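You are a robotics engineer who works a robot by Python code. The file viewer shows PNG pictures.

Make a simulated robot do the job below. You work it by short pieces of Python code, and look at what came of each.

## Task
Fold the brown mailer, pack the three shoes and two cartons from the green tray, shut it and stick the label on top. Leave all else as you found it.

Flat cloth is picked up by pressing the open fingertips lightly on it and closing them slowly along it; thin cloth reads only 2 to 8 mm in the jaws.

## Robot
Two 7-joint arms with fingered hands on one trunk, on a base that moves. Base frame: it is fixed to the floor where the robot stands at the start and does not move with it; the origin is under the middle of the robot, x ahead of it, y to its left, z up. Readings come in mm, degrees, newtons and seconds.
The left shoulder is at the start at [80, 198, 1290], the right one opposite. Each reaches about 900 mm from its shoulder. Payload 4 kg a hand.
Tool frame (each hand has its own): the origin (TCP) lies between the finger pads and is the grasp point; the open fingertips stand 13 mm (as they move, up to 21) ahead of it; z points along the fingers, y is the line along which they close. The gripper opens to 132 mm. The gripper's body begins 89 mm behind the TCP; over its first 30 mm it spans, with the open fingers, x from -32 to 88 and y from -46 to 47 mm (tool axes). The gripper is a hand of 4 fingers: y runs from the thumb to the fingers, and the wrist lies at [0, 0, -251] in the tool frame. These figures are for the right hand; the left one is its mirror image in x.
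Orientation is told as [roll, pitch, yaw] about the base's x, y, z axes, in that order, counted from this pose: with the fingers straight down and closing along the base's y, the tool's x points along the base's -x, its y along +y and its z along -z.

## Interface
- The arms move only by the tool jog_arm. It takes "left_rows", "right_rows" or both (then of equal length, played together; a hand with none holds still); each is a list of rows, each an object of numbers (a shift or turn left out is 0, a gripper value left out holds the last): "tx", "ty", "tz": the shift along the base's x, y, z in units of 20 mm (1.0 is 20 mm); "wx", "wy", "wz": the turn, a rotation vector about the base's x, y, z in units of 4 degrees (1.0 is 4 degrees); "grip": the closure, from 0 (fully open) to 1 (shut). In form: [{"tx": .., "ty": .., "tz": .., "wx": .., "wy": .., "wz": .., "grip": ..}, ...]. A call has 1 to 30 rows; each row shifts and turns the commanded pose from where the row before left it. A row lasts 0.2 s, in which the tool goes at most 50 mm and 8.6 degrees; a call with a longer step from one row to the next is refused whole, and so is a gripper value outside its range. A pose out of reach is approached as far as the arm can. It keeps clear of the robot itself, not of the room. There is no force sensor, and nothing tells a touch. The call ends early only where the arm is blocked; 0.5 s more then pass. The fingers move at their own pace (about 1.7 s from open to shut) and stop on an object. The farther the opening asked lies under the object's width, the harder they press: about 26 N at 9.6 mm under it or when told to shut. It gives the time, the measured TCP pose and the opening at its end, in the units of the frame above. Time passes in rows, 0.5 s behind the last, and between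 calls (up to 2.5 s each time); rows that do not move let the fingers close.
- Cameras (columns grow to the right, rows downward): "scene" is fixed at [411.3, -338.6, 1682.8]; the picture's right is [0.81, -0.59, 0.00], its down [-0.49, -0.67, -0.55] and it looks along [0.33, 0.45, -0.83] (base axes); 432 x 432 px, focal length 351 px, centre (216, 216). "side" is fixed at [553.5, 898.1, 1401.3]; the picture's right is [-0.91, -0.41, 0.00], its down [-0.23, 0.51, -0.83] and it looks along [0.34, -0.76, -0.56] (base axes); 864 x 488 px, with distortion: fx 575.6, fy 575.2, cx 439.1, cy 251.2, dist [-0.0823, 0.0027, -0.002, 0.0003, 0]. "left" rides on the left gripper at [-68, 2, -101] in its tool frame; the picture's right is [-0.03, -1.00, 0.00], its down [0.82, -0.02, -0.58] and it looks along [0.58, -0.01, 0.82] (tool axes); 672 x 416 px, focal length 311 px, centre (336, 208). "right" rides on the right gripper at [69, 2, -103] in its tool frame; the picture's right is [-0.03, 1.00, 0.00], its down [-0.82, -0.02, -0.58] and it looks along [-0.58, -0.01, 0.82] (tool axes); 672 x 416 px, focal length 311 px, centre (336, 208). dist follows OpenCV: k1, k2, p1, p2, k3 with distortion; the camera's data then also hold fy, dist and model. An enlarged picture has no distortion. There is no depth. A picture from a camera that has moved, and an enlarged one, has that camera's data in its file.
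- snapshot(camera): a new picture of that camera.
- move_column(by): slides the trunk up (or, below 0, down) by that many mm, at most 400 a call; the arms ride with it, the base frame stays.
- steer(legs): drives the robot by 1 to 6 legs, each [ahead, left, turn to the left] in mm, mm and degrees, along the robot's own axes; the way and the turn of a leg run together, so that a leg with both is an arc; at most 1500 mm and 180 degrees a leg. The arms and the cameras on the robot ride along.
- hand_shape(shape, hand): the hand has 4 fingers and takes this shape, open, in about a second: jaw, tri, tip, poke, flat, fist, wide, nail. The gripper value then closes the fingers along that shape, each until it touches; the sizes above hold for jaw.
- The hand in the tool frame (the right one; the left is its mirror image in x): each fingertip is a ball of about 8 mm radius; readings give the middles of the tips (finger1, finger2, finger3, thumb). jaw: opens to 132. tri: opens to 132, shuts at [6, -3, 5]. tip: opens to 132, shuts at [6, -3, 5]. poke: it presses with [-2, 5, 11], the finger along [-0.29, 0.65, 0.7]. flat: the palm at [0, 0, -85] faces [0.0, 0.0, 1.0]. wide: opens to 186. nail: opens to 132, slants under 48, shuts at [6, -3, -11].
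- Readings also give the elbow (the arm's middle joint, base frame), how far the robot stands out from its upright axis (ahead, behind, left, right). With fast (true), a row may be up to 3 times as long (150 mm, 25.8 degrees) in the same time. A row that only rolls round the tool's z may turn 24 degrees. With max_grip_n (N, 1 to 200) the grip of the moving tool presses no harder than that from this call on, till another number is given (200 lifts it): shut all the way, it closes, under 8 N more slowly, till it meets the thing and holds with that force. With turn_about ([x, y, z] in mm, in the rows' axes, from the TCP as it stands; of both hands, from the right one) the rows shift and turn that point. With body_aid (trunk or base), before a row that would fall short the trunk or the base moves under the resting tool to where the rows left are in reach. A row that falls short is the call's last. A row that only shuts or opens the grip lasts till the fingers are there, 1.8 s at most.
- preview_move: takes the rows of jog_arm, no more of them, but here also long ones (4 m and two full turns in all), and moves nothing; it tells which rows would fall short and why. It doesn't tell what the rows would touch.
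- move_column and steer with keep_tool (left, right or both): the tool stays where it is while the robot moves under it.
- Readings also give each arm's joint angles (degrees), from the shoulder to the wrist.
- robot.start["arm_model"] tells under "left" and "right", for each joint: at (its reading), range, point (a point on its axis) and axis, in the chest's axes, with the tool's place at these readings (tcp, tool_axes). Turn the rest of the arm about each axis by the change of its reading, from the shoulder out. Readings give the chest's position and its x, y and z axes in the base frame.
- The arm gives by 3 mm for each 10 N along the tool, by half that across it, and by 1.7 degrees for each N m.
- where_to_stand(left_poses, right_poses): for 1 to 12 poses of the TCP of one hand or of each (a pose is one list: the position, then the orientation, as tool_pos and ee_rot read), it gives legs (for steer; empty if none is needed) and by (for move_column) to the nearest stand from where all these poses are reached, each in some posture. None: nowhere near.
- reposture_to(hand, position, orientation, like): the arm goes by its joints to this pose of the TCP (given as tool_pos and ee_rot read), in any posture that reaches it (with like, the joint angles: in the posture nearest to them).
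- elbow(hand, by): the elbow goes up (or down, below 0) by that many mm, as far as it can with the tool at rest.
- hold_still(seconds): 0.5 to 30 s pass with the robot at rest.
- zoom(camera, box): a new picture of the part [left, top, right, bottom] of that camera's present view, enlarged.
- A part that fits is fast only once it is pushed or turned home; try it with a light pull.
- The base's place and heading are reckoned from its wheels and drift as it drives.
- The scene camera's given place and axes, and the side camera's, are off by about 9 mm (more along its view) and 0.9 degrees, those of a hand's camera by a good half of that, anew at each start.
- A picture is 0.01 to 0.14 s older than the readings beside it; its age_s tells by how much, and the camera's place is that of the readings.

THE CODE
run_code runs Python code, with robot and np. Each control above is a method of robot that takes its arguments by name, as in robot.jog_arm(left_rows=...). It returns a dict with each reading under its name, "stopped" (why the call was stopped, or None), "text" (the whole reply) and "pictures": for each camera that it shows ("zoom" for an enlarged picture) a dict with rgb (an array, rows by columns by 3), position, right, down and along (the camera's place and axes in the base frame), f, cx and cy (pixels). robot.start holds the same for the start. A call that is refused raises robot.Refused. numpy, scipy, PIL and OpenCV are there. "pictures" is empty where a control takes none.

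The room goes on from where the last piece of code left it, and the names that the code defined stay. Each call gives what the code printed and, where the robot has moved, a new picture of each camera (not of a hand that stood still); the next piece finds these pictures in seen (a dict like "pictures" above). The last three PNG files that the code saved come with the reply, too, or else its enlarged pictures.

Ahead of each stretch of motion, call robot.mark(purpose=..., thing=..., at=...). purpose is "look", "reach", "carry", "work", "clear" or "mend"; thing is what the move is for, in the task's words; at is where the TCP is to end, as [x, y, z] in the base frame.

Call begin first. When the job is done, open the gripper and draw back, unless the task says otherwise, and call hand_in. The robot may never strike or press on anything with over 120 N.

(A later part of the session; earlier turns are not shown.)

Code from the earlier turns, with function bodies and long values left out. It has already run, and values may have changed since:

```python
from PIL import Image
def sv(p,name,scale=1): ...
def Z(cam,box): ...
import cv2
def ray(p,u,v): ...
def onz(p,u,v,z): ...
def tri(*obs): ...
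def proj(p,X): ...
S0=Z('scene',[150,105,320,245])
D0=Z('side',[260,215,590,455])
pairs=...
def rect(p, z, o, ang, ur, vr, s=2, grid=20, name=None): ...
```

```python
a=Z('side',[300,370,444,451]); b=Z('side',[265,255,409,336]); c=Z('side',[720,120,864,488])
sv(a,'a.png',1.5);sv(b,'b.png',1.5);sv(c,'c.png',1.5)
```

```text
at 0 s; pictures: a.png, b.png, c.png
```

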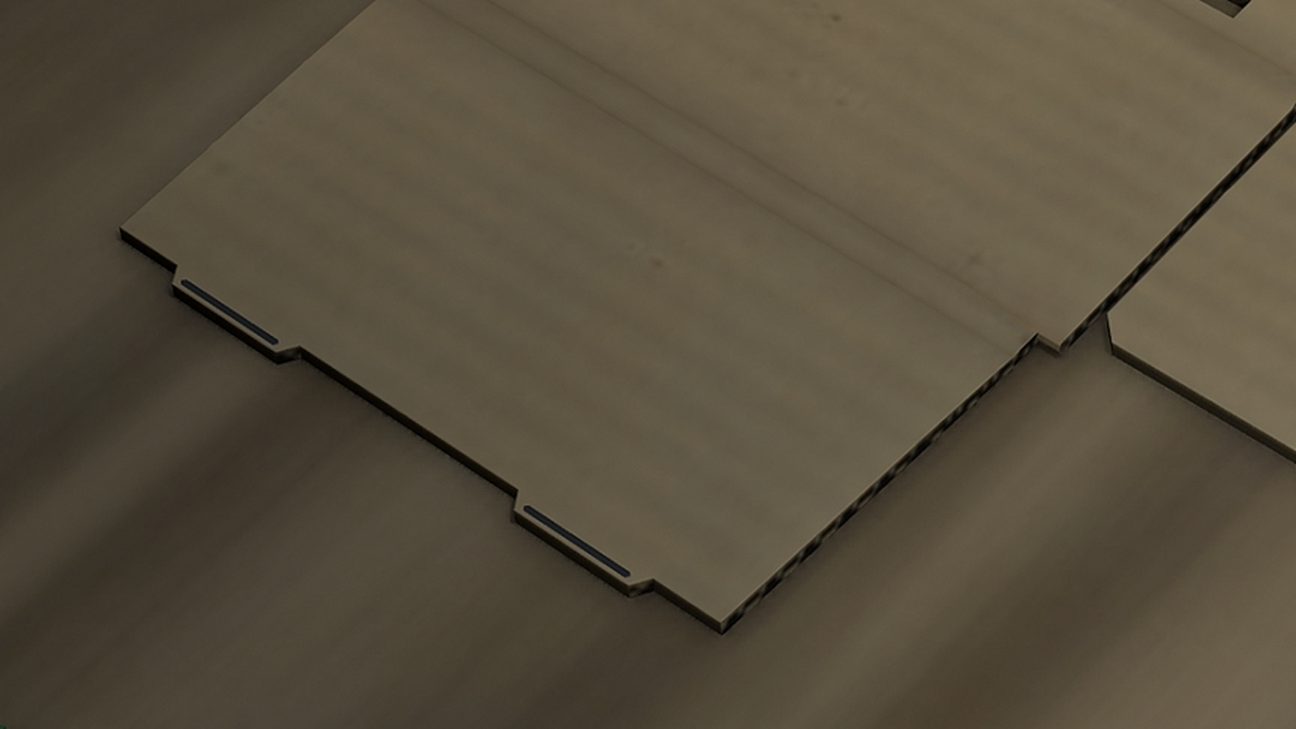

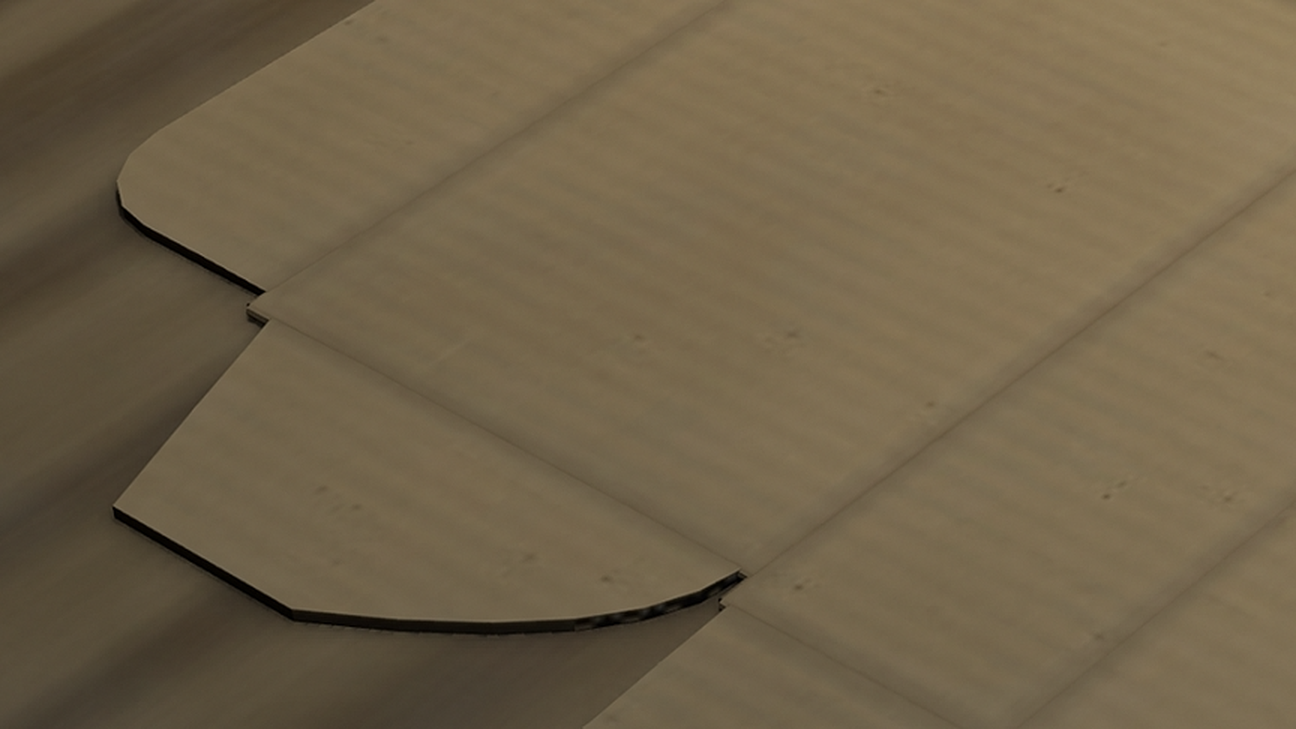

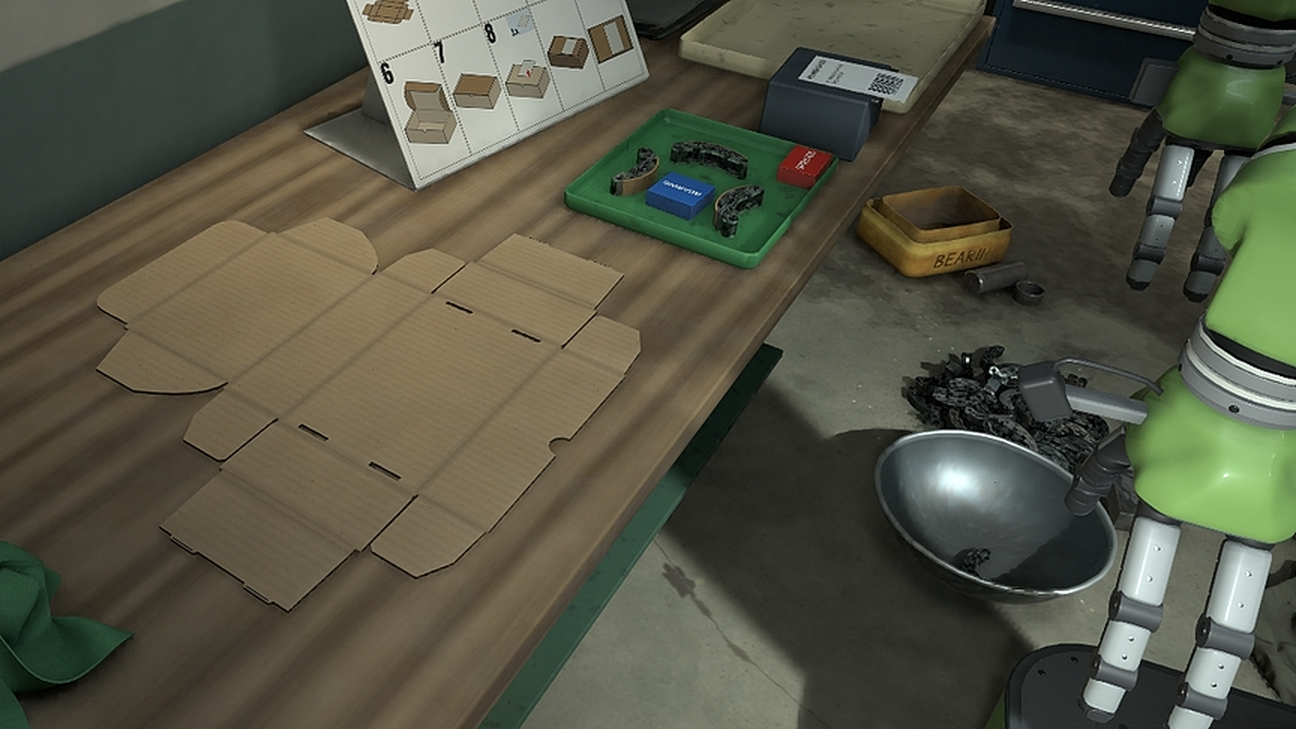

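```python
Ha=Z('side',[764,180,864,300]); Hb=Z('side',[744,340,864,488]); Hc=Z('scene',[40,280,130,370]);Hd=Z('scene',[0,160,80,240])
from scipy.spatial.transform import Rotation as Rot
R0=np.array([[-1,0,0],[0,1,0],[0,0,-1.]])
def Rtool(rpy): return Rot.from_euler('xyz',rpy,degrees=True).as_matrix()@R0
def tips(r,h): return np.array(r[h+'_tool_pos'])+np.array(r[h+'_fingertips'])@Rtool(r[h+'_ee_rot']).T
def mark_pts(p,P,name=None,scale=2,col=(255,0,0),r=3):
    im=cv2.resize(p['rgb'],None,fx=scale,fy=scale,interpolation=cv2.INTER_CUBIC)
    for i,q in enumerate(proj(p,P)):
        q=(q+.5)*scale-.5
        if np.all(np.abs(q)<1e4):
            cv2.circle(im,(int(round(q[0])),int(round(q[1]))),r,col,1); cv2.putText(im,str(i),(int(q[0])+4,int(q[1])-4),0,.4,col,1)
    if name: Image.fromarray(im).save(name)
    return im
P=np.vstack([tips(robot.start,'left'),tips(robot.start,'right')]);print(P)
mark_pts(Ha,P,'a.png',1.5);mark_pts(Hb,P,'b.png',1.5)
Image.fromarray(np.hstack([mark_pts(Hc,P,None,1.7),mark_pts(Hd,P,None,1.7)])).save('c.png')
```

```text
[[380.1 460.6 911.5]
 [344.3 460.7 912.4]
 [344.  311.6 912. ]
 [380.6 312.8 912.3]
 [299.6  76.3 940.6]
 [336.3  75.  940.3]
 [336.2 -73.3 939.9]
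 [299.9 -72.4 940.3]]
at 0 s; pictures: a.png, b.png, c.png
```

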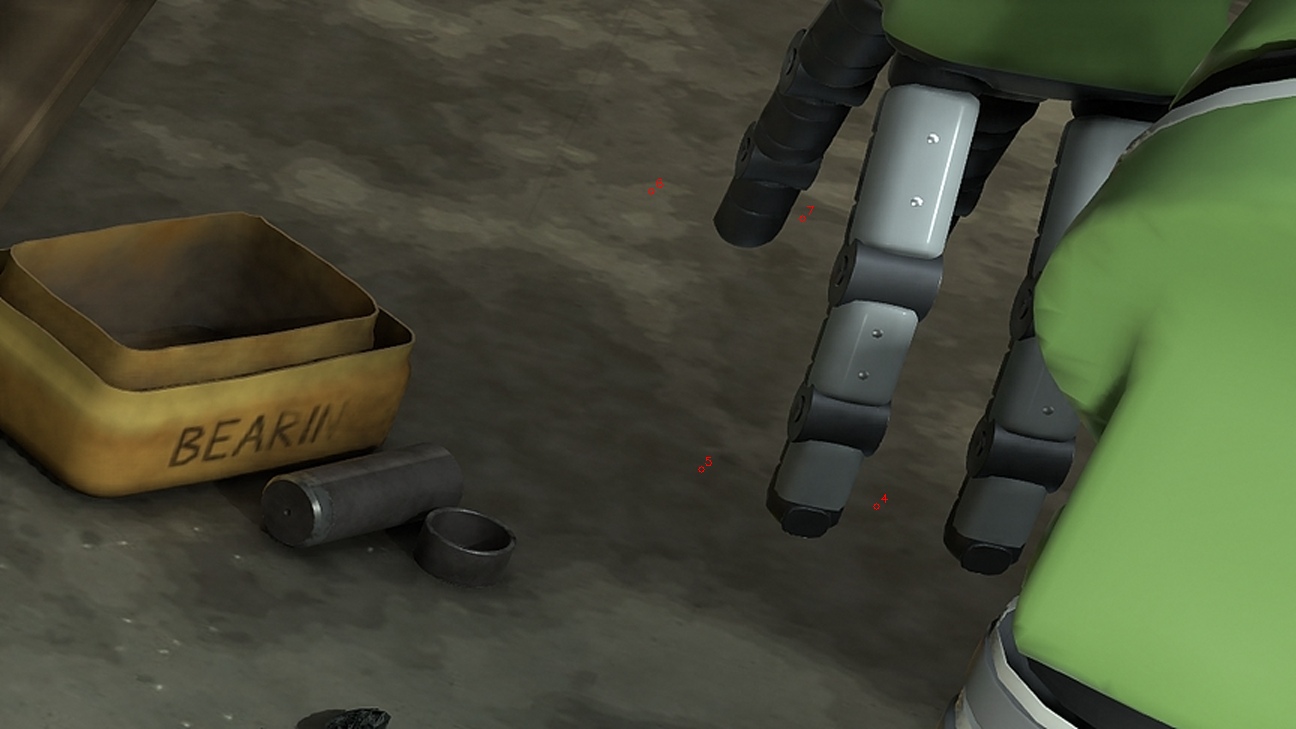

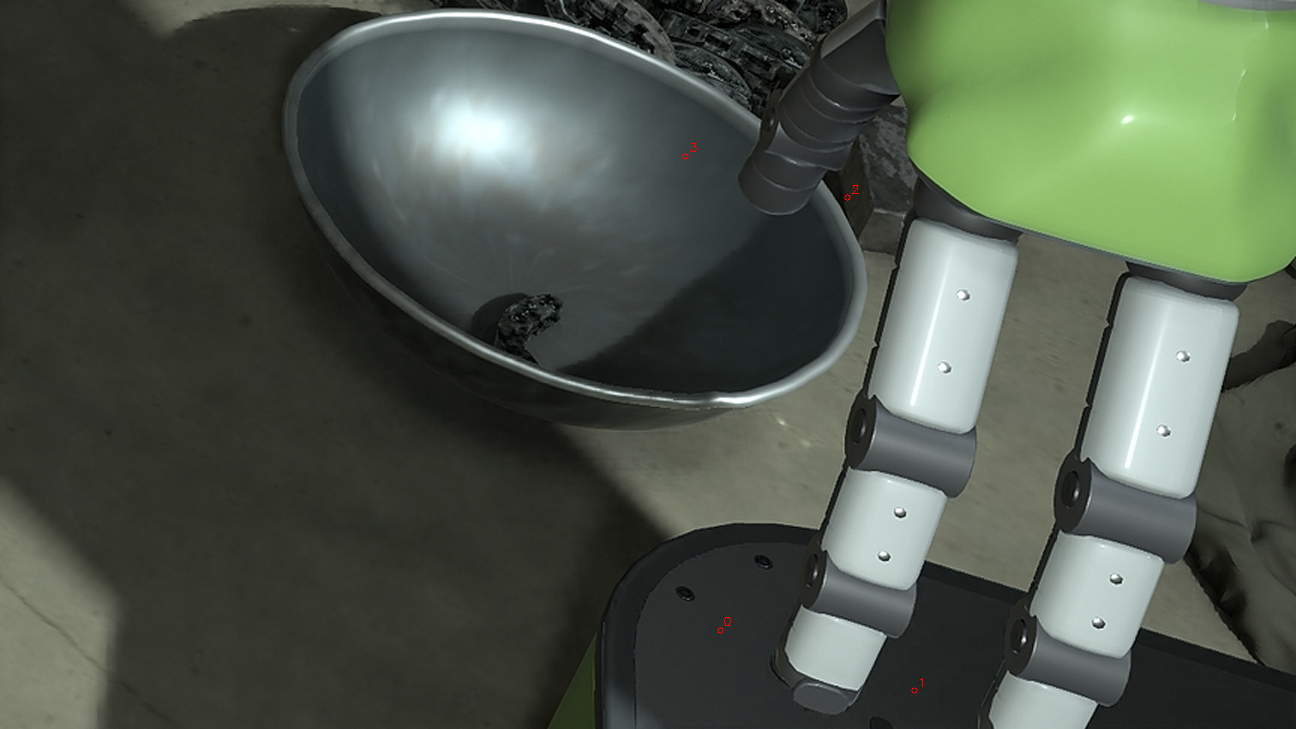

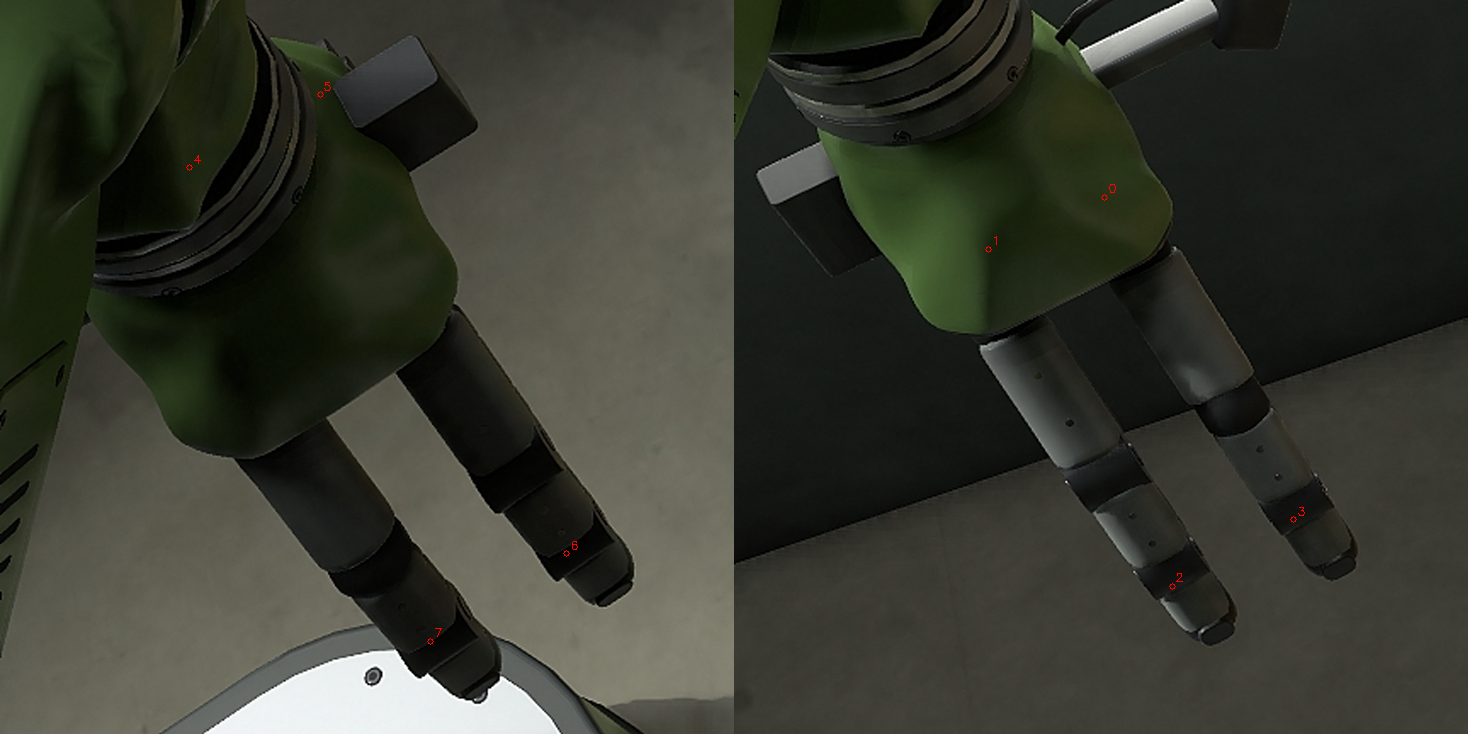

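```python
from scipy.optimize import least_squares
def corr(p,x):
    q=dict(p);R=Rot.from_rotvec(np.radians(x[3:6])).as_matrix()
    q['position']=np.array(p['position'])+x[:3]
    for k in('right','down','along'): q[k]=R@np.array(p[k])
    return q
def us(u,v,s): return ((u+.5)/s-.5,(v+.5)/s-.5)
known=[('side',Ha,P[5],us(806,500,1.5)),('side',Ha,P[4],us(985,537,1.5)),('side',Ha,P[6],us(748,215,1.5)),
('side',Hb,P[0],us(820,672,1.5)),('side',Hb,P[3],us(778,180,1.5)),
('scene',Hc,P[6],us(600,572,1.7)),('scene',Hc,P[7],us(468,667,1.7)),('scene',Hd,P[2],us(1205-734,612,1.7)),('scene',Hd,P[3],us(1326-734,550,1.7))]
def res(x):
    c={'scene':x[:6],'side':x[6:12]};z=x[12];r=[]
    for n,p,X,uv in known:
        q=corr(p,c[n]);d=np.linalg.norm(X-q['position'])
        r+=list((proj(q,X)[0]-uv)*d/p['f']/1.5)
    s=corr(S0,c['scene']);d=corr(D0,c['side'])
    for k,(a,b) in pairs.items():
        r+=list((onz(s,*us(*a,3),z)-onz(d,*us(*b,1.5),z))[:2]/1.0)
    r+=list(x[:3]/7)+list(x[3:6]/.7)+list(x[6:9]/7)+list(x[9:12]/.7)
    return np.array(r)
o=least_squares(res,np.r_[np.zeros(12),819]);print(np.round(o.x,2).tolist(),o.cost);print(res(o.x)[:18])
J=o.jac;print(np.sqrt(np.diag(np.linalg.inv(J.T@J))))
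CAL={'scene':o.x[:6],'side':o.x[6:12]};ZT=o.x[12]
s=corr(S0,CAL['scene'])
for k,(a,b) in pairs.items(): print(k,onz(s,*us(*a,3),ZT))
sc=corr(robot.start['pictures']['scene'],CAL['scene']);sd=corr(robot.start['pictures']['side'],CAL['side'])
A=rect(sc,ZT-2,(0,0),0,(400,1350),(-700,1000),s=.75,grid=100)
B=rect(sd,ZT-2,(0,0),0,(400,1350),(-700,1000),s=.75,grid=100)
Image.fromarray(np.vstack([A,B])).save('a.png')
```

```text
[2.67, 2.34, 1.56, 0.46, 0.57, -0.14, 10.16, 0.73, -3.11, -0.3, -0.42, 0.57, 823.92] 15.57788515377831
[-0.  -0.5  0.2 -0.3 -0.1  0.3  0.2 -0.5 -0.8  1.   0.2  0.7 -0.4 -0.6  0.1  0.5 -0.2 -0.7]
[2.8 1.9 3.  0.1 0.2 0.1 2.1 2.1 2.8 0.1 0.1 0.1 1. ]
Lin_f [817.9 520.5 823.9]
Lin_b [935.9 495.6 823.9]
Rin_f [717.9  56.6 823.9]
Rin_b [835.3  31.  823.9]
slotLf [814.3 383.1 823.9]
slotLb [882.5 368.8 823.9]
slotRf [771.6 185.6 823.9]
slotRb [840.6 171.1 823.9]
cLf [782.2 393.9 823.9]
cLb [916.4 365.6 823.9]
cRf [738.2 186.7 823.9]
cRb [871.3 158.4 823.9]
lidL [1085.4  374.3  823.9]
lidR [1021.7   80.9  823.9]
earRf [684.1 136.9 823.9]
earRb [900.2  90.3 823.9]
earLb [970.3 415.6 823.9]
earLf [753.7 462.5 823.9]
at 0 s; pictures: a.png
```

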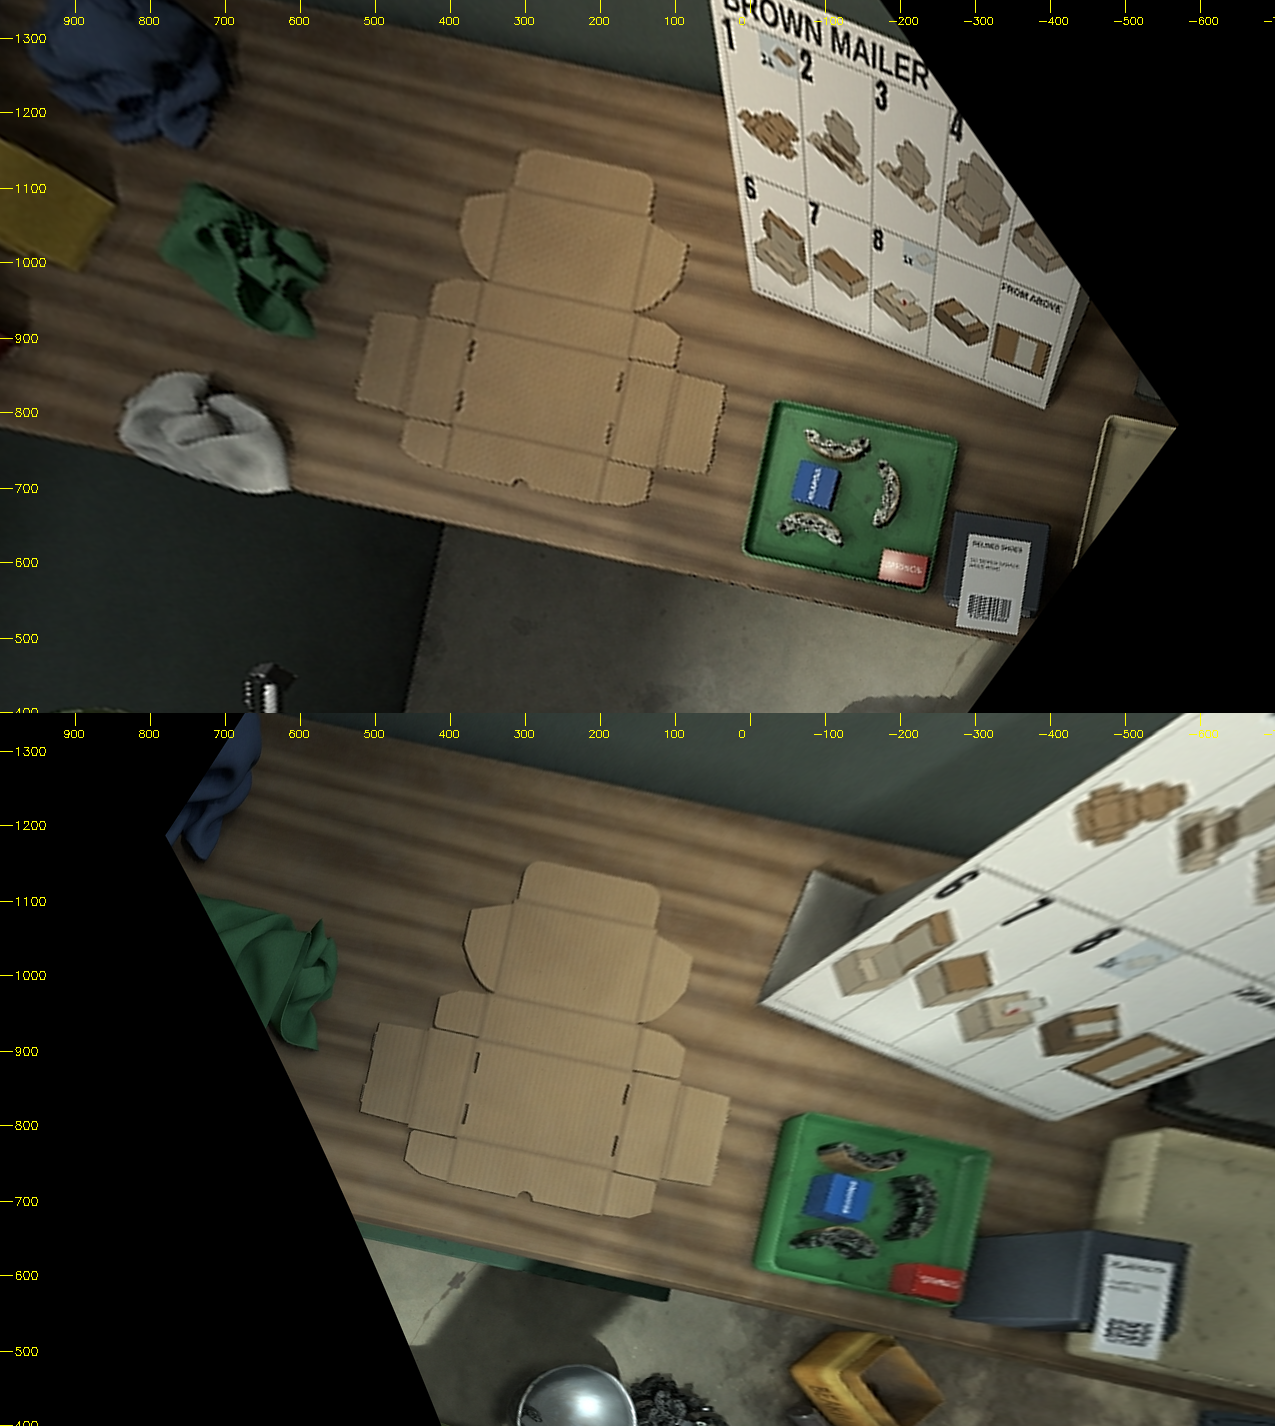

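```python
st=robot.start['pictures']
print('estop',tri((sc,91,379),(st['left'],433,130)))
a=Z('scene',[0,330,170,432]); b=Z('right',[0,100,672,416]); c=Z('left',[350,50,600,260])
sv(a,'a.png',2);sv(b,'b.png',2);sv(c,'c.png',1.5)
```

```text
estop (array([143.7, 129.8, 251.2]), [4.706984075073011, 4.706984075073005])
at 0 s; pictures: a.png, b.png, c.png
```

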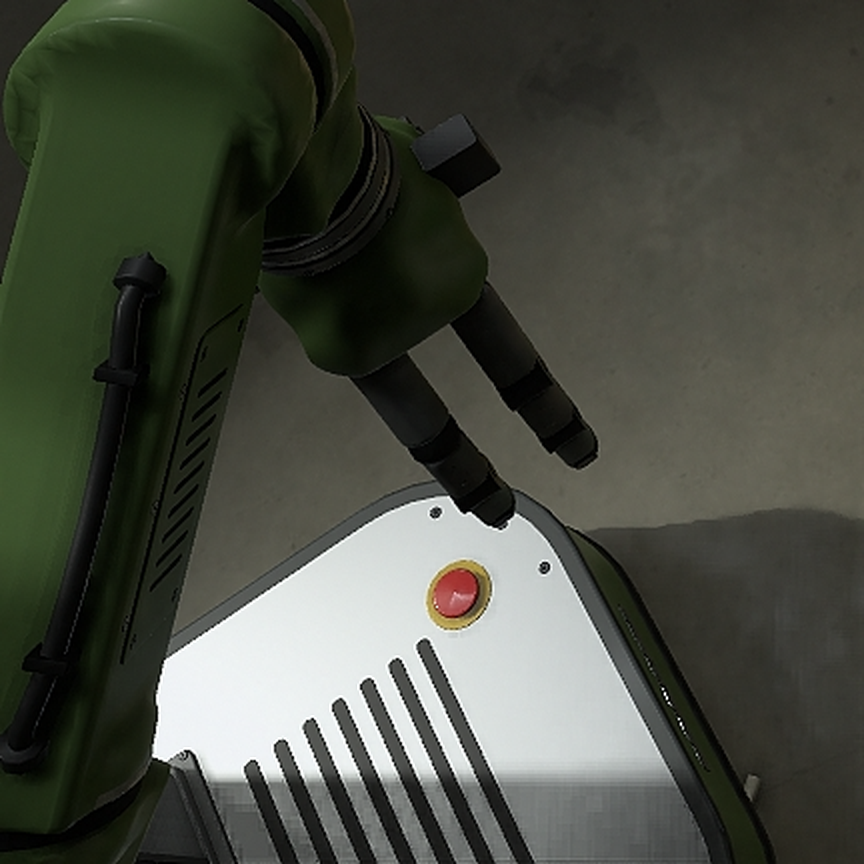

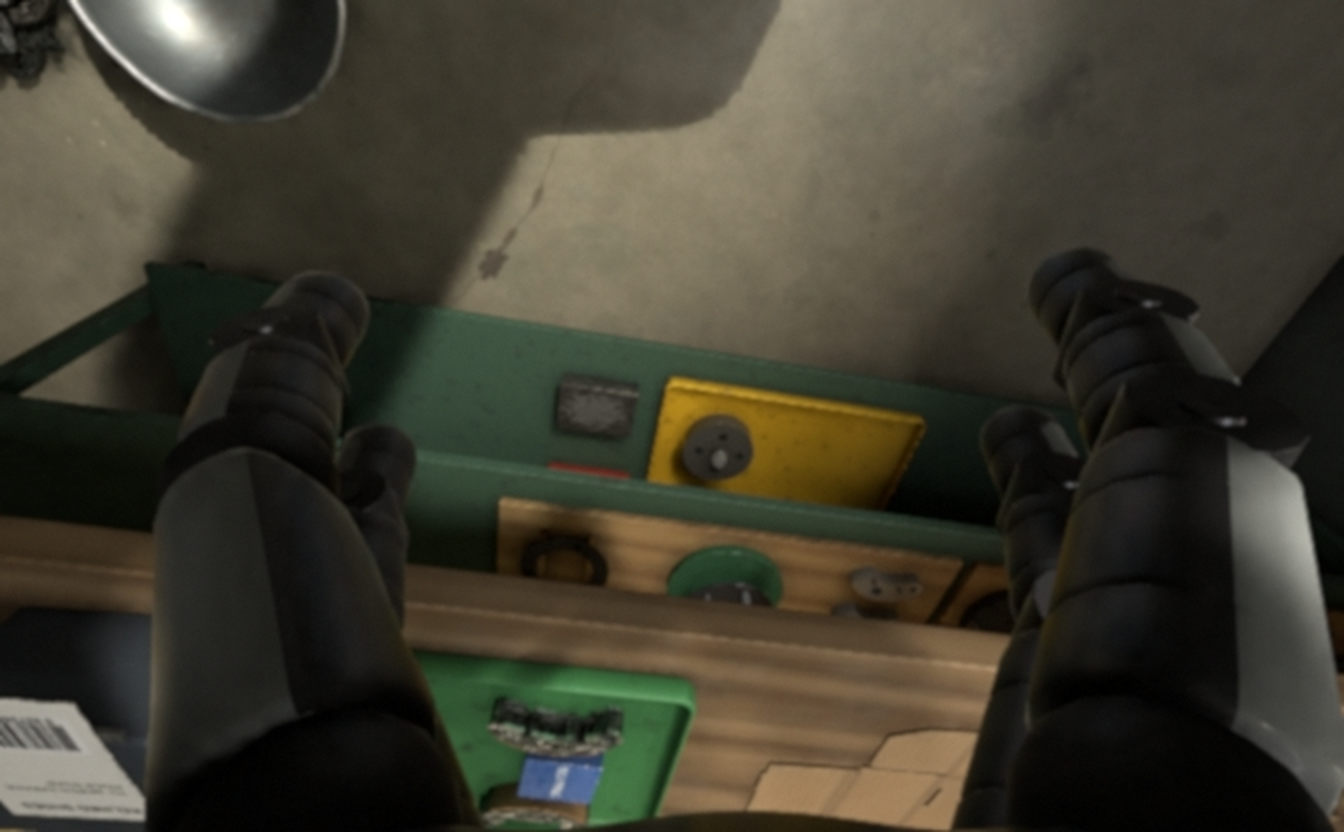

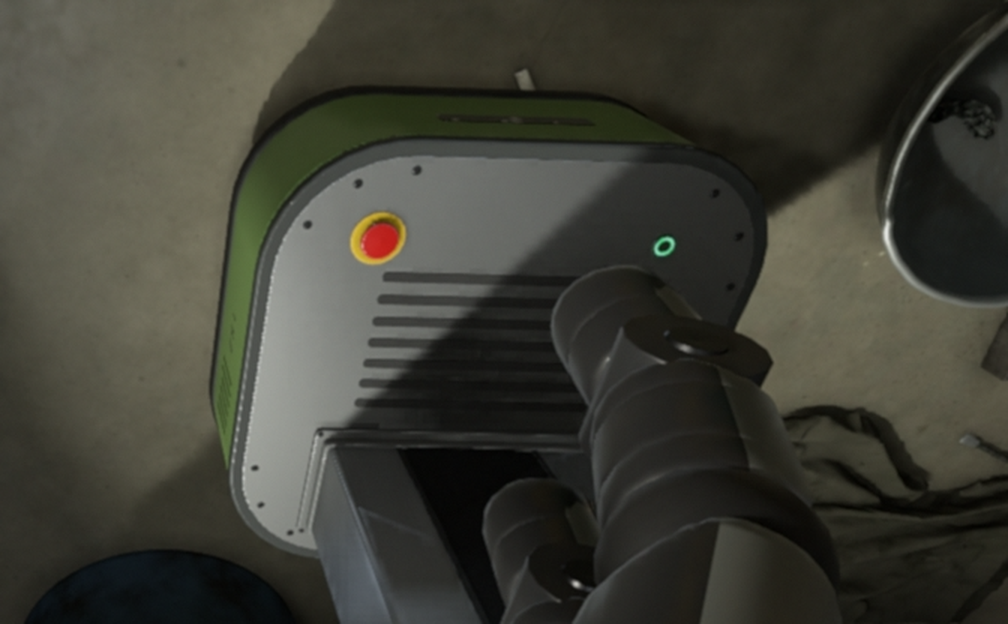

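```python
for uv in [(430,140),(600,145),(270,250),(245,400),(765,220)]: print('top',onz(c,*us(*uv,1.5),240))
for uv in [(430,88),(600,97),(235,200),(215,380)]: print('low',onz(c,*us(*uv,1.5),40))
print('bowl',onz(c,*us(885,200,1.5),100), onz(b,*us(345,20,2),100),onz(b,*us(250,120,2),100))
# shelf corner in right cam vs side cam
print('shelf',tri((b,*us(147,264,2)),(sd,642,301)))
OB=np.array([827.1,276.8]);YAW=-12.0
def toB(X):
    X=np.atleast_2d(X).astype(float).copy();a=np.radians(YAW);d=X[:,:2]-OB
    X[:,0]=d[:,0]*np.cos(a)+d[:,1]*np.sin(a);X[:,1]=-d[:,0]*np.sin(a)+d[:,1]*np.cos(a);return X.squeeze()
print(toB(tri((b,*us(147,264,2)),(sd,642,301))[0]))
for uv in [(420,600),(990,665)]: print('edge',toB(onz(b,*us(*uv,2),822)))
for uv in [(95,55),(160,200),(250,405)]: print('edge',toB(onz(sc,*uv,822)))
for uv in [(400,303),(1000,398)]: print('shelf',toB(onz(b,*us(*uv,2),170)))
print('wall',toB(onz(sc,60,200,0)),toB(onz(sc,130,177,0)))
print(toB([0,0,0]))
```

```text
top [219.4 102.4 240. ]
top [218.7 -39.3 240. ]
top [121.2 221.6 240. ]
top [-33.4 225.1 240. ]
top [ 158.8 -204.4  240. ]
low [216.   41.4  40. ]
low [ 211.6 -132.4   40. ]
low [ 97.2 224.4  40. ]
low [-125.   223.4   40. ]
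bowl [ 133.5 -422.7  100. ] [ 281.9 -419.1  100. ] [ 395.7 -590.5  100. ]
shelf (array([ 571.8, -775.3,  174.5]), [0.031458736059750254, 0.03145873605960987])
[  -31.  -1082.2   174.5]
edge [-201.1 -475.4  822. ]
edge [-201.8 -129.1  822. ]
edge [-183.6  808.7  822. ]
edge [-183.4  -35.1  822. ]
edge [-187.  -639.7  822. ]
shelf [ -32.7 -723.2  170. ]
shelf [-39.6 265.3 170. ]
wall [-639.5  836.     0. ] [-206.6  832.2    0. ]
[-751.5 -442.7    0. ]
at 0 s; pictures: none, as the robot has not moved
```

```python
AM=robot.start['arm_model']
def rotm(a,t):
    a=a/np.linalg.norm(a);K=np.array([[0,-a[2],a[1]],[a[2],0,-a[0]],[-a[1],a[0],0]])
    return np.eye(3)+np.sin(t)*K+(1-np.cos(t))*K@K
print(AM['left']['tool_axes'])
def fk(h,q):
    m=AM[h];R=np.eye(3);t=np.zeros(3);pts=[];axs=[]
    for i in range(7):
        p=np.array(m['point'][i]);a=np.array(m['axis'][i])
        pts.append(R@p+t);axs.append(R@a)
        Ri=rotm(a,np.radians(q[i]-m['at'][i]))
        t=t+R@(p-Ri@p);R=R@Ri
    return R@np.array(m['tcp'])+t,R@np.array(m['tool_axes']).T,np.array(pts),np.array(axs)
def ik(h,p,R,q0,iters=60,margin=3):
    lim=np.array(AM[h]['range']);lo=lim[:,0]+margin;hi=lim[:,1]-margin;q=np.clip(np.array(q0,float),lo,hi)
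    for it in range(iters):
        P_,R_,pts,axs=fk(h,q)
        e=np.r_[p-P_,200*Rot.from_matrix(R@R_.T).as_rotvec()]
        if np.linalg.norm(e)<.3:break
        J=np.vstack([np.cross(axs,P_-pts).T,200*axs.T]);free=np.ones(7,bool)
        for k in range(3):
            Jf=J*free;dq=np.degrees(Jf.T@np.linalg.solve(Jf@Jf.T+100*np.eye(6),e))
            bad=((q>=hi)&(dq>0))|((q<=lo)&(dq<0))
            if not bad.any():break
            free&=~bad
        dq*=min(1,20/max(np.abs(dq).max(),1e-9));q=np.clip(q+dq,lo,hi)
    return q,np.linalg.norm(e)
def Rz(a): return Rot.from_euler('z',a,degrees=True).as_matrix()
def Rx(a): return Rot.from_euler('x',a,degrees=True).as_matrix()
def Ry(a): return Rot.from_euler('y',a,degrees=True).as_matrix()
# yaw range with tool down for several places (chest frame), following continuously from the start posture
for h,s in(('left',1),('right',-1)):
  for zc in(-460,-360):
    for x,y in[(300,0),(420,0),(420,240),(550,100)]:
        p=np.array([x,s*y,zc]);q,e=ik(h,p,R0,AM[h]['at'],200);out=[]
        for d in(-1,1):
            qq=q.copy();last=None
            for a in range(0,300,10):
                qq,ee=ik(h,p,Rz(d*a)@R0,qq)
                if ee>1:break
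                last=d*a
            out.append(last)
        print(h,p,q,round(e,1),out)
```

```text
[[-1.0, 0.0003, -0.0014], [0.0003, 1.0, 0.0016], [0.0014, 0.0016, -1.0]]
left [ 300    0 -460] [ -40.6  -57.1   92.    61.4   40.2 -117.2  169. ] 6.2 [None, None]
left [ 420    0 -460] [ -30.   -24.7   78.6   45.4   42.9 -123.2  162.8] 0.1 [-290, 10]
left [ 420  240 -460] [   7.2  -34.4   73.3   64.8   47.4 -130.6  130.2] 0.0 [-290, 40]
left [ 550  100 -460] [ -11.6    2.7   60.2   34.5   41.1 -120.3  142.7] 0.0 [-290, 30]
left [ 300    0 -360] [ -36.1  -63.    92.    82.4   51.2 -130.7  169. ] 41.0 [None, None]
left [ 420    0 -360] [ -28.8  -28.    92.    46.4   53.5 -138.1  169. ] 16.1 [None, None]
left [ 420  240 -360] [   7.2  -38.1   90.8   62.2   65.1 -153.8  147.8] 0.1 [-290, 20]
left [ 550  100 -360] [ -11.6    2.7   74.3   31.1   53.  -138.6  154.6] 0.0 [-290, 20]
right [ 300    0 -460] [-41.9 -33.2  53.2  91.2 122.3 144.9  74.1] 0.0 [-100, 260]
right [ 420    0 -460] [-30.1 -13.2  51.4  70.5 126.2 139.8  66.3] 0.1 [-120, 250]
right [ 420 -240 -460] [  7.  -31.2  66.9  70.3 129.8 134.8  32.8] 0.1 [-150, 210]
right [ 550 -100 -460] [-11.8   6.9  45.8  49.8 133.9 128.5  55.7] 0.1 [-120, 230]
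right [ 300    0 -360] [-41.9 -48.8  88.7  77.2 108.7 160.8  60.6] 0.0 [-100, 230]
right [ 420    0 -360] [-30.2 -20.9  81.3  55.2 113.3 155.7  53.4] 0.0 [-120, 230]
right [ 420 -240 -360] [  7.  -37.9  90.5  62.5 114.5 154.3  17.5] 0.1 [-150, 180]
right [ 550 -100 -360] [-11.8   4.4  67.3  39.4 122.4 144.8  44.2] 0.1 [-130, 220]
at 0 s; pictures: none, as the robot has not moved
```

```python
from scipy.spatial.transform import Slerp
LAST=robot.start
CMD={}
def sync(r=None,hands=('left','right')):
    r=r or LAST
    for h in hands: CMD[h]=(np.array(r[h+'_tool_pos'],float),Rtool(r[h+'_ee_rot']))
sync()
GR={'left':0.,'right':0.}
def interp(p0,R0_,p1,R1,n,ease=False):
    rv=Rot.from_matrix(R1@R0_.T).as_rotvec();out=[]
    for i in range(1,n+1):
        s=i/n
        if ease: s=.5*s+.5*(3*s*s-2*s**3)
        out.append((p0+(p1-p0)*s,Rot.from_rotvec(rv*s).as_matrix()@R0_))
    return out
def path(h,wps,step=35,astep=7.5,start=None):
    # wps: dicts with p,R,g,(n or step)
    p,R=start or CMD[h];g=GR[h];out=[]
    for w in wps:
        p1=np.array(w.get('p',p),float);R1=w.get('R',R);g1=w.get('g',g)
        ang=np.degrees(Rot.from_matrix(R1@R.T).magnitude())
        n=w.get('n') or max(1,int(np.ceil(max(np.linalg.norm(p1-p)/w.get('step',step),ang/w.get('astep',astep))-1e-6)))
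        for i,(a,b) in enumerate(interp(p,R,p1,R1,n)): out.append((a,b,g+(g1-g)*(i+1)/n if w.get('gramp',True) else g1))
        p,R,g=p1,R1,g1
    return out
def torows(h,pa,start=None):
    p,R=start or CMD[h];rows=[]
    for a,b,g in pa:
        d=(a-p)/20;w=np.degrees(Rot.from_matrix(b@R.T).as_rotvec())/4
        rows.append(dict(tx=float(d[0]),ty=float(d[1]),tz=float(d[2]),wx=float(w[0]),wy=float(w[1]),wz=float(w[2]),grip=float(np.clip(g,0,1))));p,R=a,b
    return rows
def pad(L,Rr):
    if L and Rr:
        n=max(len(L),len(Rr));L=L+[L[-1]]*(n-len(L));Rr=Rr+[Rr[-1]]*(n-len(Rr))
    return L,Rr
def prev(L=None,Rr=None):
    L,Rr=pad(L,Rr);kw={}
    def thin(P):
        if len(P)<=30:return P
        return [P[i] for i in np.unique(np.round(np.linspace(0,len(P)-1,30)).astype(int))]
    if L:kw['left_rows']=torows('left',thin(L))
    if Rr:kw['right_rows']=torows('right',thin(Rr))
    r=robot.preview_move(**kw);print(r['text']);return r
LOG=[]
def go(L=None,Rr=None,quiet=False,**k):
    global LAST
    L,Rr=pad(L,Rr);n=len(L or Rr);nc=int(np.ceil(n/30));sz=int(np.ceil(n/nc))
    for i in range(0,n,sz):
        kw=dict(k)
        if L:kw['left_rows']=torows('left',L[i:i+sz])
        if Rr:kw['right_rows']=torows('right',Rr[i:i+sz])
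        r=robot.jog_arm(**kw);LAST=r;LOG.append(r)
        for h,P in(('left',L),('right',Rr)):
            if P: e=P[i:i+sz][-1];CMD[h]=(e[0],e[1]);GR[h]=e[2]
        if r['stopped']:
            print('STOPPED',r['stopped']);print(r['text']);sync(r,[h for h,P in(('left',L),('right',Rr)) if P]);return r
    if not quiet: show(r)
    return r
def show(r=None):
    r=r or LAST
    for h in('left','right'):
        p=np.array(r[h+'_tool_pos']);R=Rtool(r[h+'_ee_rot'])
        print(h,'B',W2B(p),'err',p-CMD[h][0],'aerr %.1f'%np.degrees(Rot.from_matrix(R@CMD[h][1].T).magnitude()),'gap',r[h+'_finger_gap'],'q',np.array(r[h+'_joint angles']).round().astype(int).tolist())
    print('t',r['time'],'chest z',r['chest position'][2])
ZTAB=822.
def B2W(u,v=None,h=None):
    if v is None:u,v,h=u
    return np.r_[OB,ZTAB]+Rz(YAW)@np.array([u,v,h],float)
def W2B(X): return (np.array(X,float)-np.r_[OB,ZTAB])@Rz(YAW)
L=path('left',[dict(p=[430,290,950],R=Rz(-90)@R0,n=11),dict(p=[480,190,940],R=Rz(-179.9)@R0,n=11)])
Rr=path('right',[dict(p=[360,-60,940],R=Rz(90)@R0,n=22)])
prev(L,Rr);
```

```text
every row is in reach
left fingertips at the last pose, as now bent (base frame): [[461.0, 115.0, 937.0], [497.0, 115.0, 937.0], [497.0, 263.0, 937.0], [461.0, 263.0, 937.0]]
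right fingertips at the last pose, as now bent (base frame): [[285.0, -79.0, 934.0], [285.0, -43.0, 934.0], [433.0, -44.0, 934.0], [433.0, -80.0, 934.0]]
at 0 s; pictures: scene, side
```

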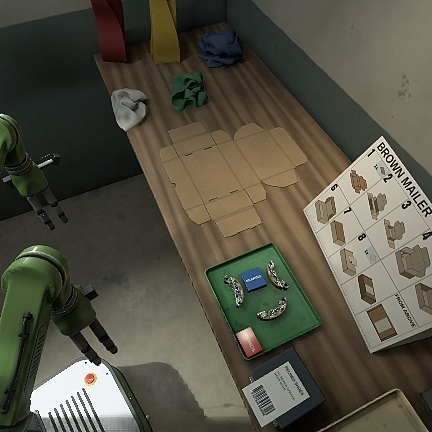

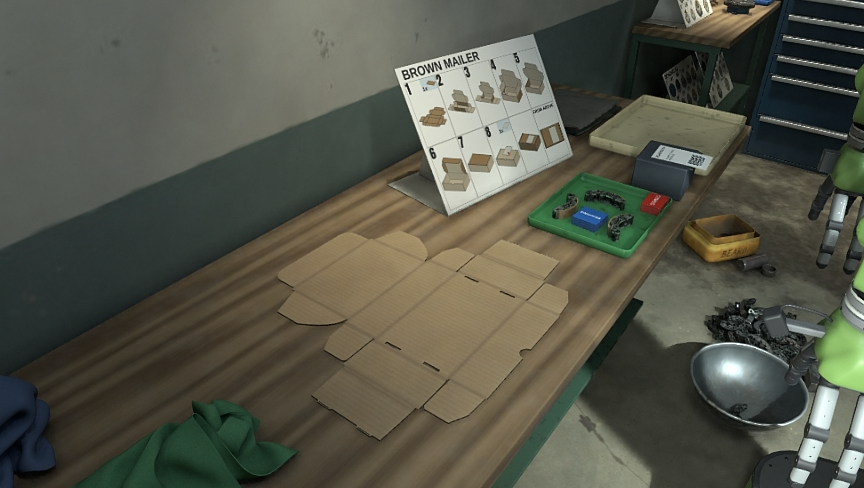

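```python
REF={'tray_sc':Z('scene',[200,235,330,365]),'tray_sd':Z('side',[520,165,690,265]),'lab_sc':Z('scene',[225,330,335,432]),'lab_sd':Z('side',[620,125,730,205]),
'shoeA_sc':Z('scene',[212,255,284,327]),'shoeB_sc':Z('scene',[228,292,300,364])}
robot.mark(purpose='reach',thing='brown mailer',at=B2W(-120,-40,118).tolist())
r=robot.hand_shape(shape='nail',hand='right');print(r['right_fingertips'],r['right_finger_gap'])
r=robot.hand_shape(shape='nail',hand='left');LAST=r;print(r['left_fingertips'],r['left_finger_gap'])
L=path('left',[dict(p=[430,290,950],R=Rz(-90)@R0,n=11,g=.5),dict(p=[480,190,940],R=Rz(-179.9)@R0,n=11,g=.8)])
Rr=path('right',[dict(p=[360,-30,940],R=Rz(90)@R0,n=22,g=.8)])
r=go(L,Rr);print(r['right_fingertips'],r['left_fingertips'])
r=robot.steer(legs=[[315,395,-11.8]]);LAST=r;print(r['text']);sync();show()
```

```text
[[18.4, 74.8, 5.0], [-18.3, 73.5, 5.3], [-18.2, -74.8, 5.7], [18.1, -73.9, 5.3]] 131.9
[[-18.0, 74.0, 5.7], [17.8, 74.1, 4.8], [17.9, -75.0, 5.2], [-18.7, -73.8, 4.9]] 132.1
left B [-321.8 -156.1  120.2] err [-0.1  1.   2.2] aerr 0.4 gap 24.2 q [-1, -20, 84, 52, 70, -159, -19]
right B [-393.3 -397.4  117. ] err [-0.2 -0.2 -1. ] aerr 0.4 gap 25.5 q [-31, -44, 94, 66, 111, 158, -38]
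t 7.3 chest z 1289.7
[[17.2, 20.8, -10.8], [-18.3, 21.2, -11.6], [-18.3, -20.9, -11.2], [18.7, -20.5, -11.0]] [[-17.8, 21.5, -11.0], [18.0, 20.3, -10.4], [17.9, -20.9, -11.2], [-16.9, -19.9, -10.4]]
time: 10.4
left_tool_pos: [865.7, 446.1, 944.1]
left_ee_rot: [0.0, -0.3, 168.1]
left_finger_gap: 23.8
left_shape: nail
left_fingertips: [[-17.8, 21.5, -11.0], [18.0, 20.3, -10.4], [17.9, -20.9, -11.2], [-16.9, -19.9, -10.4]]
left_joint angles: [-1.1, -20.1, 84.4, 52.1, 69.6, -158.8, -19.2]
left_elbow: [584.1, 512.4, 1092.2]
right_tool_pos: [701.4, 254.8, 940.6]
right_ee_rot: [0.1, 0.0, 78.1]
right_finger_gap: 25.7
right_shape: nail
right_fingertips: [[17.2, 20.8, -10.8], [-18.3, 21.2, -11.6], [-18.3, -20.9, -11.2], [18.7, -20.5, -11.0]]
right_joint angles: [-31.2, -44.2, 94.0, 66.6, 110.9, 158.3, -38.0]
right_elbow: [428.9, 164.2, 1086.8]
trunk travel left (down, up): [-699.0, 141.0]
robot x, y, heading: [361.3, 362.5, -11.9]
stands out: [535.0, 275.0, 275.0, 339.0]
chest position: [359.2, 360.7, 1289.2]
chest axes: [[0.9777, -0.2099, 0.0005], [0.2099, 0.9777, 0.0017], [-0.0009, -0.0016, 1.0]]
left B [  2.6 173.6 122.1] err [0. 0. 0.] aerr 0.0 gap 23.8 q [-1, -20, 84, 52, 70, -159, -19]
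right B [-118.4  -47.7  118.6] err [0. 0. 0.] aerr 0.0 gap 25.7 q [-31, -44, 94, 67, 111, 158, -38]
t 10.4 chest z 1289.2
at 10 s; pictures: scene, right, left, side, 031_zoom.png, 032_zoom.png, 033_zoom.png
```

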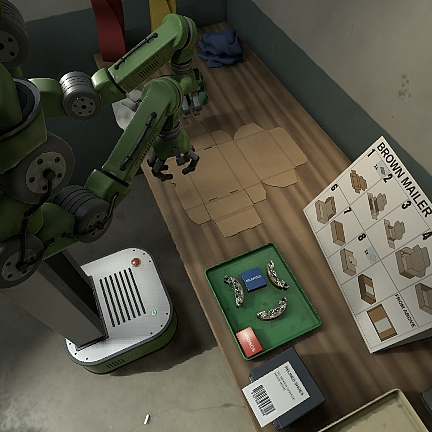

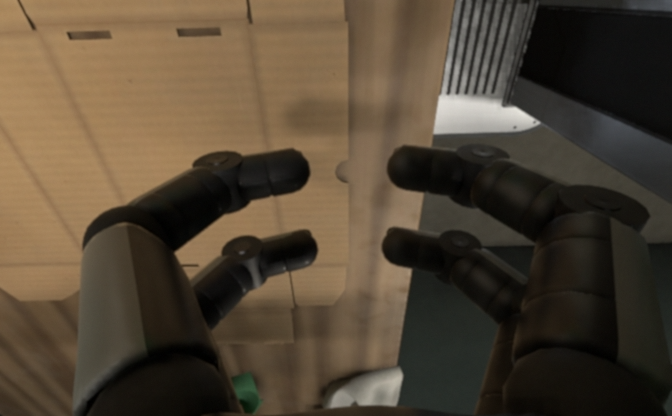

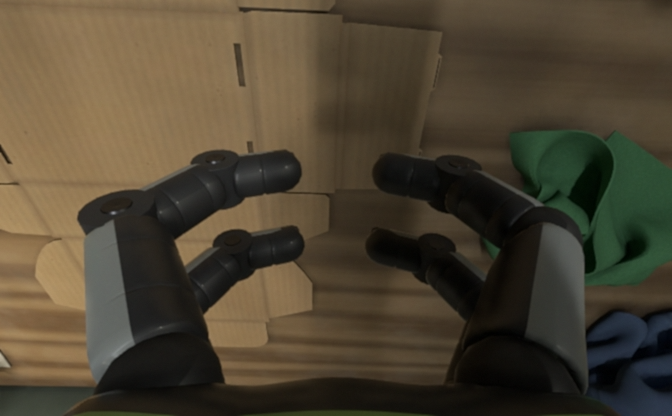

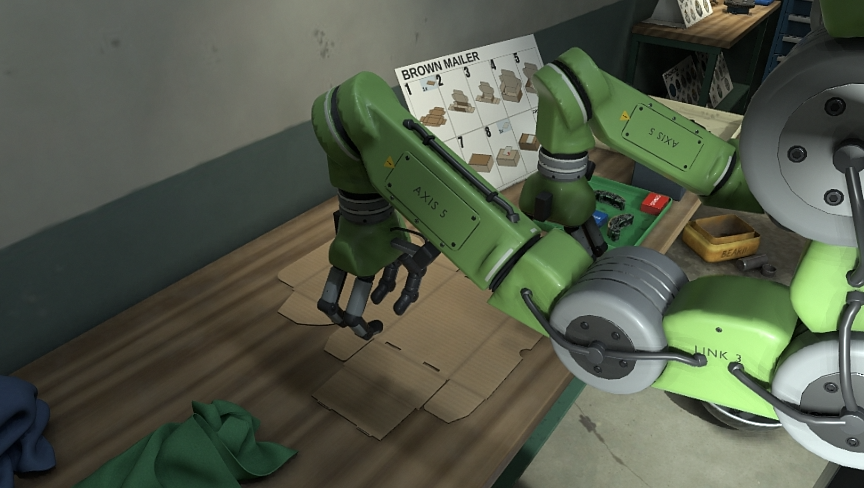

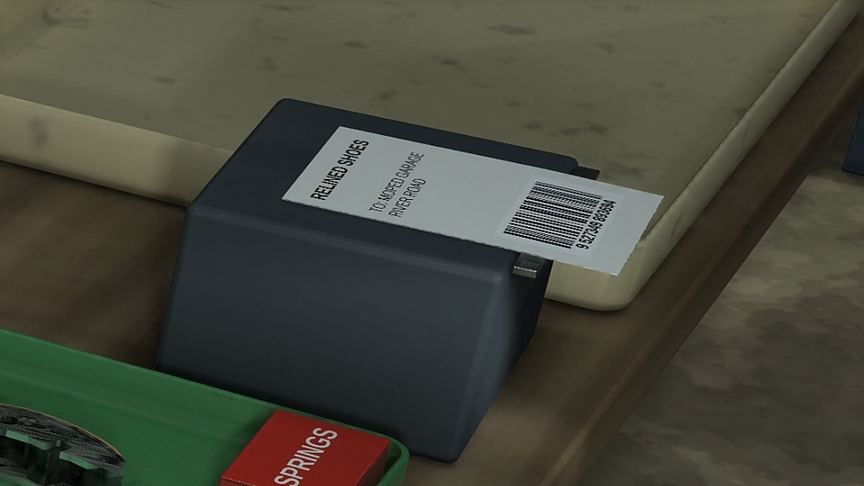

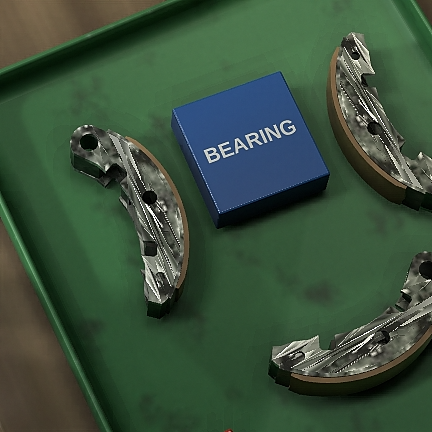

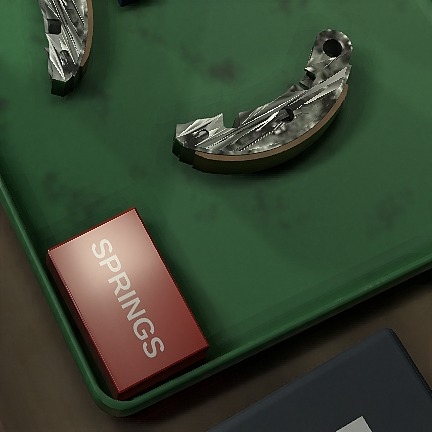

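```python
N1=Z('side',[300,265,444,346]);N2=Z('scene',[138,125,210,197]);N3=Z('right',[180,120,516,328])
P=np.vstack([tips(LAST,'left'),tips(LAST,'right')])
mark_pts(corr(N1,CAL['side']),P,'a.png',1.5);mark_pts(corr(N2,CAL['scene']),P,'b.png',2.5);mark_pts(N3,P,'c.png',2)
HC0={h:robot.snapshot(camera=h)['pictures'][h] for h in('left','right')};HR0=LAST
```

```text
at 10 s; pictures: a.png, b.png, c.png
```

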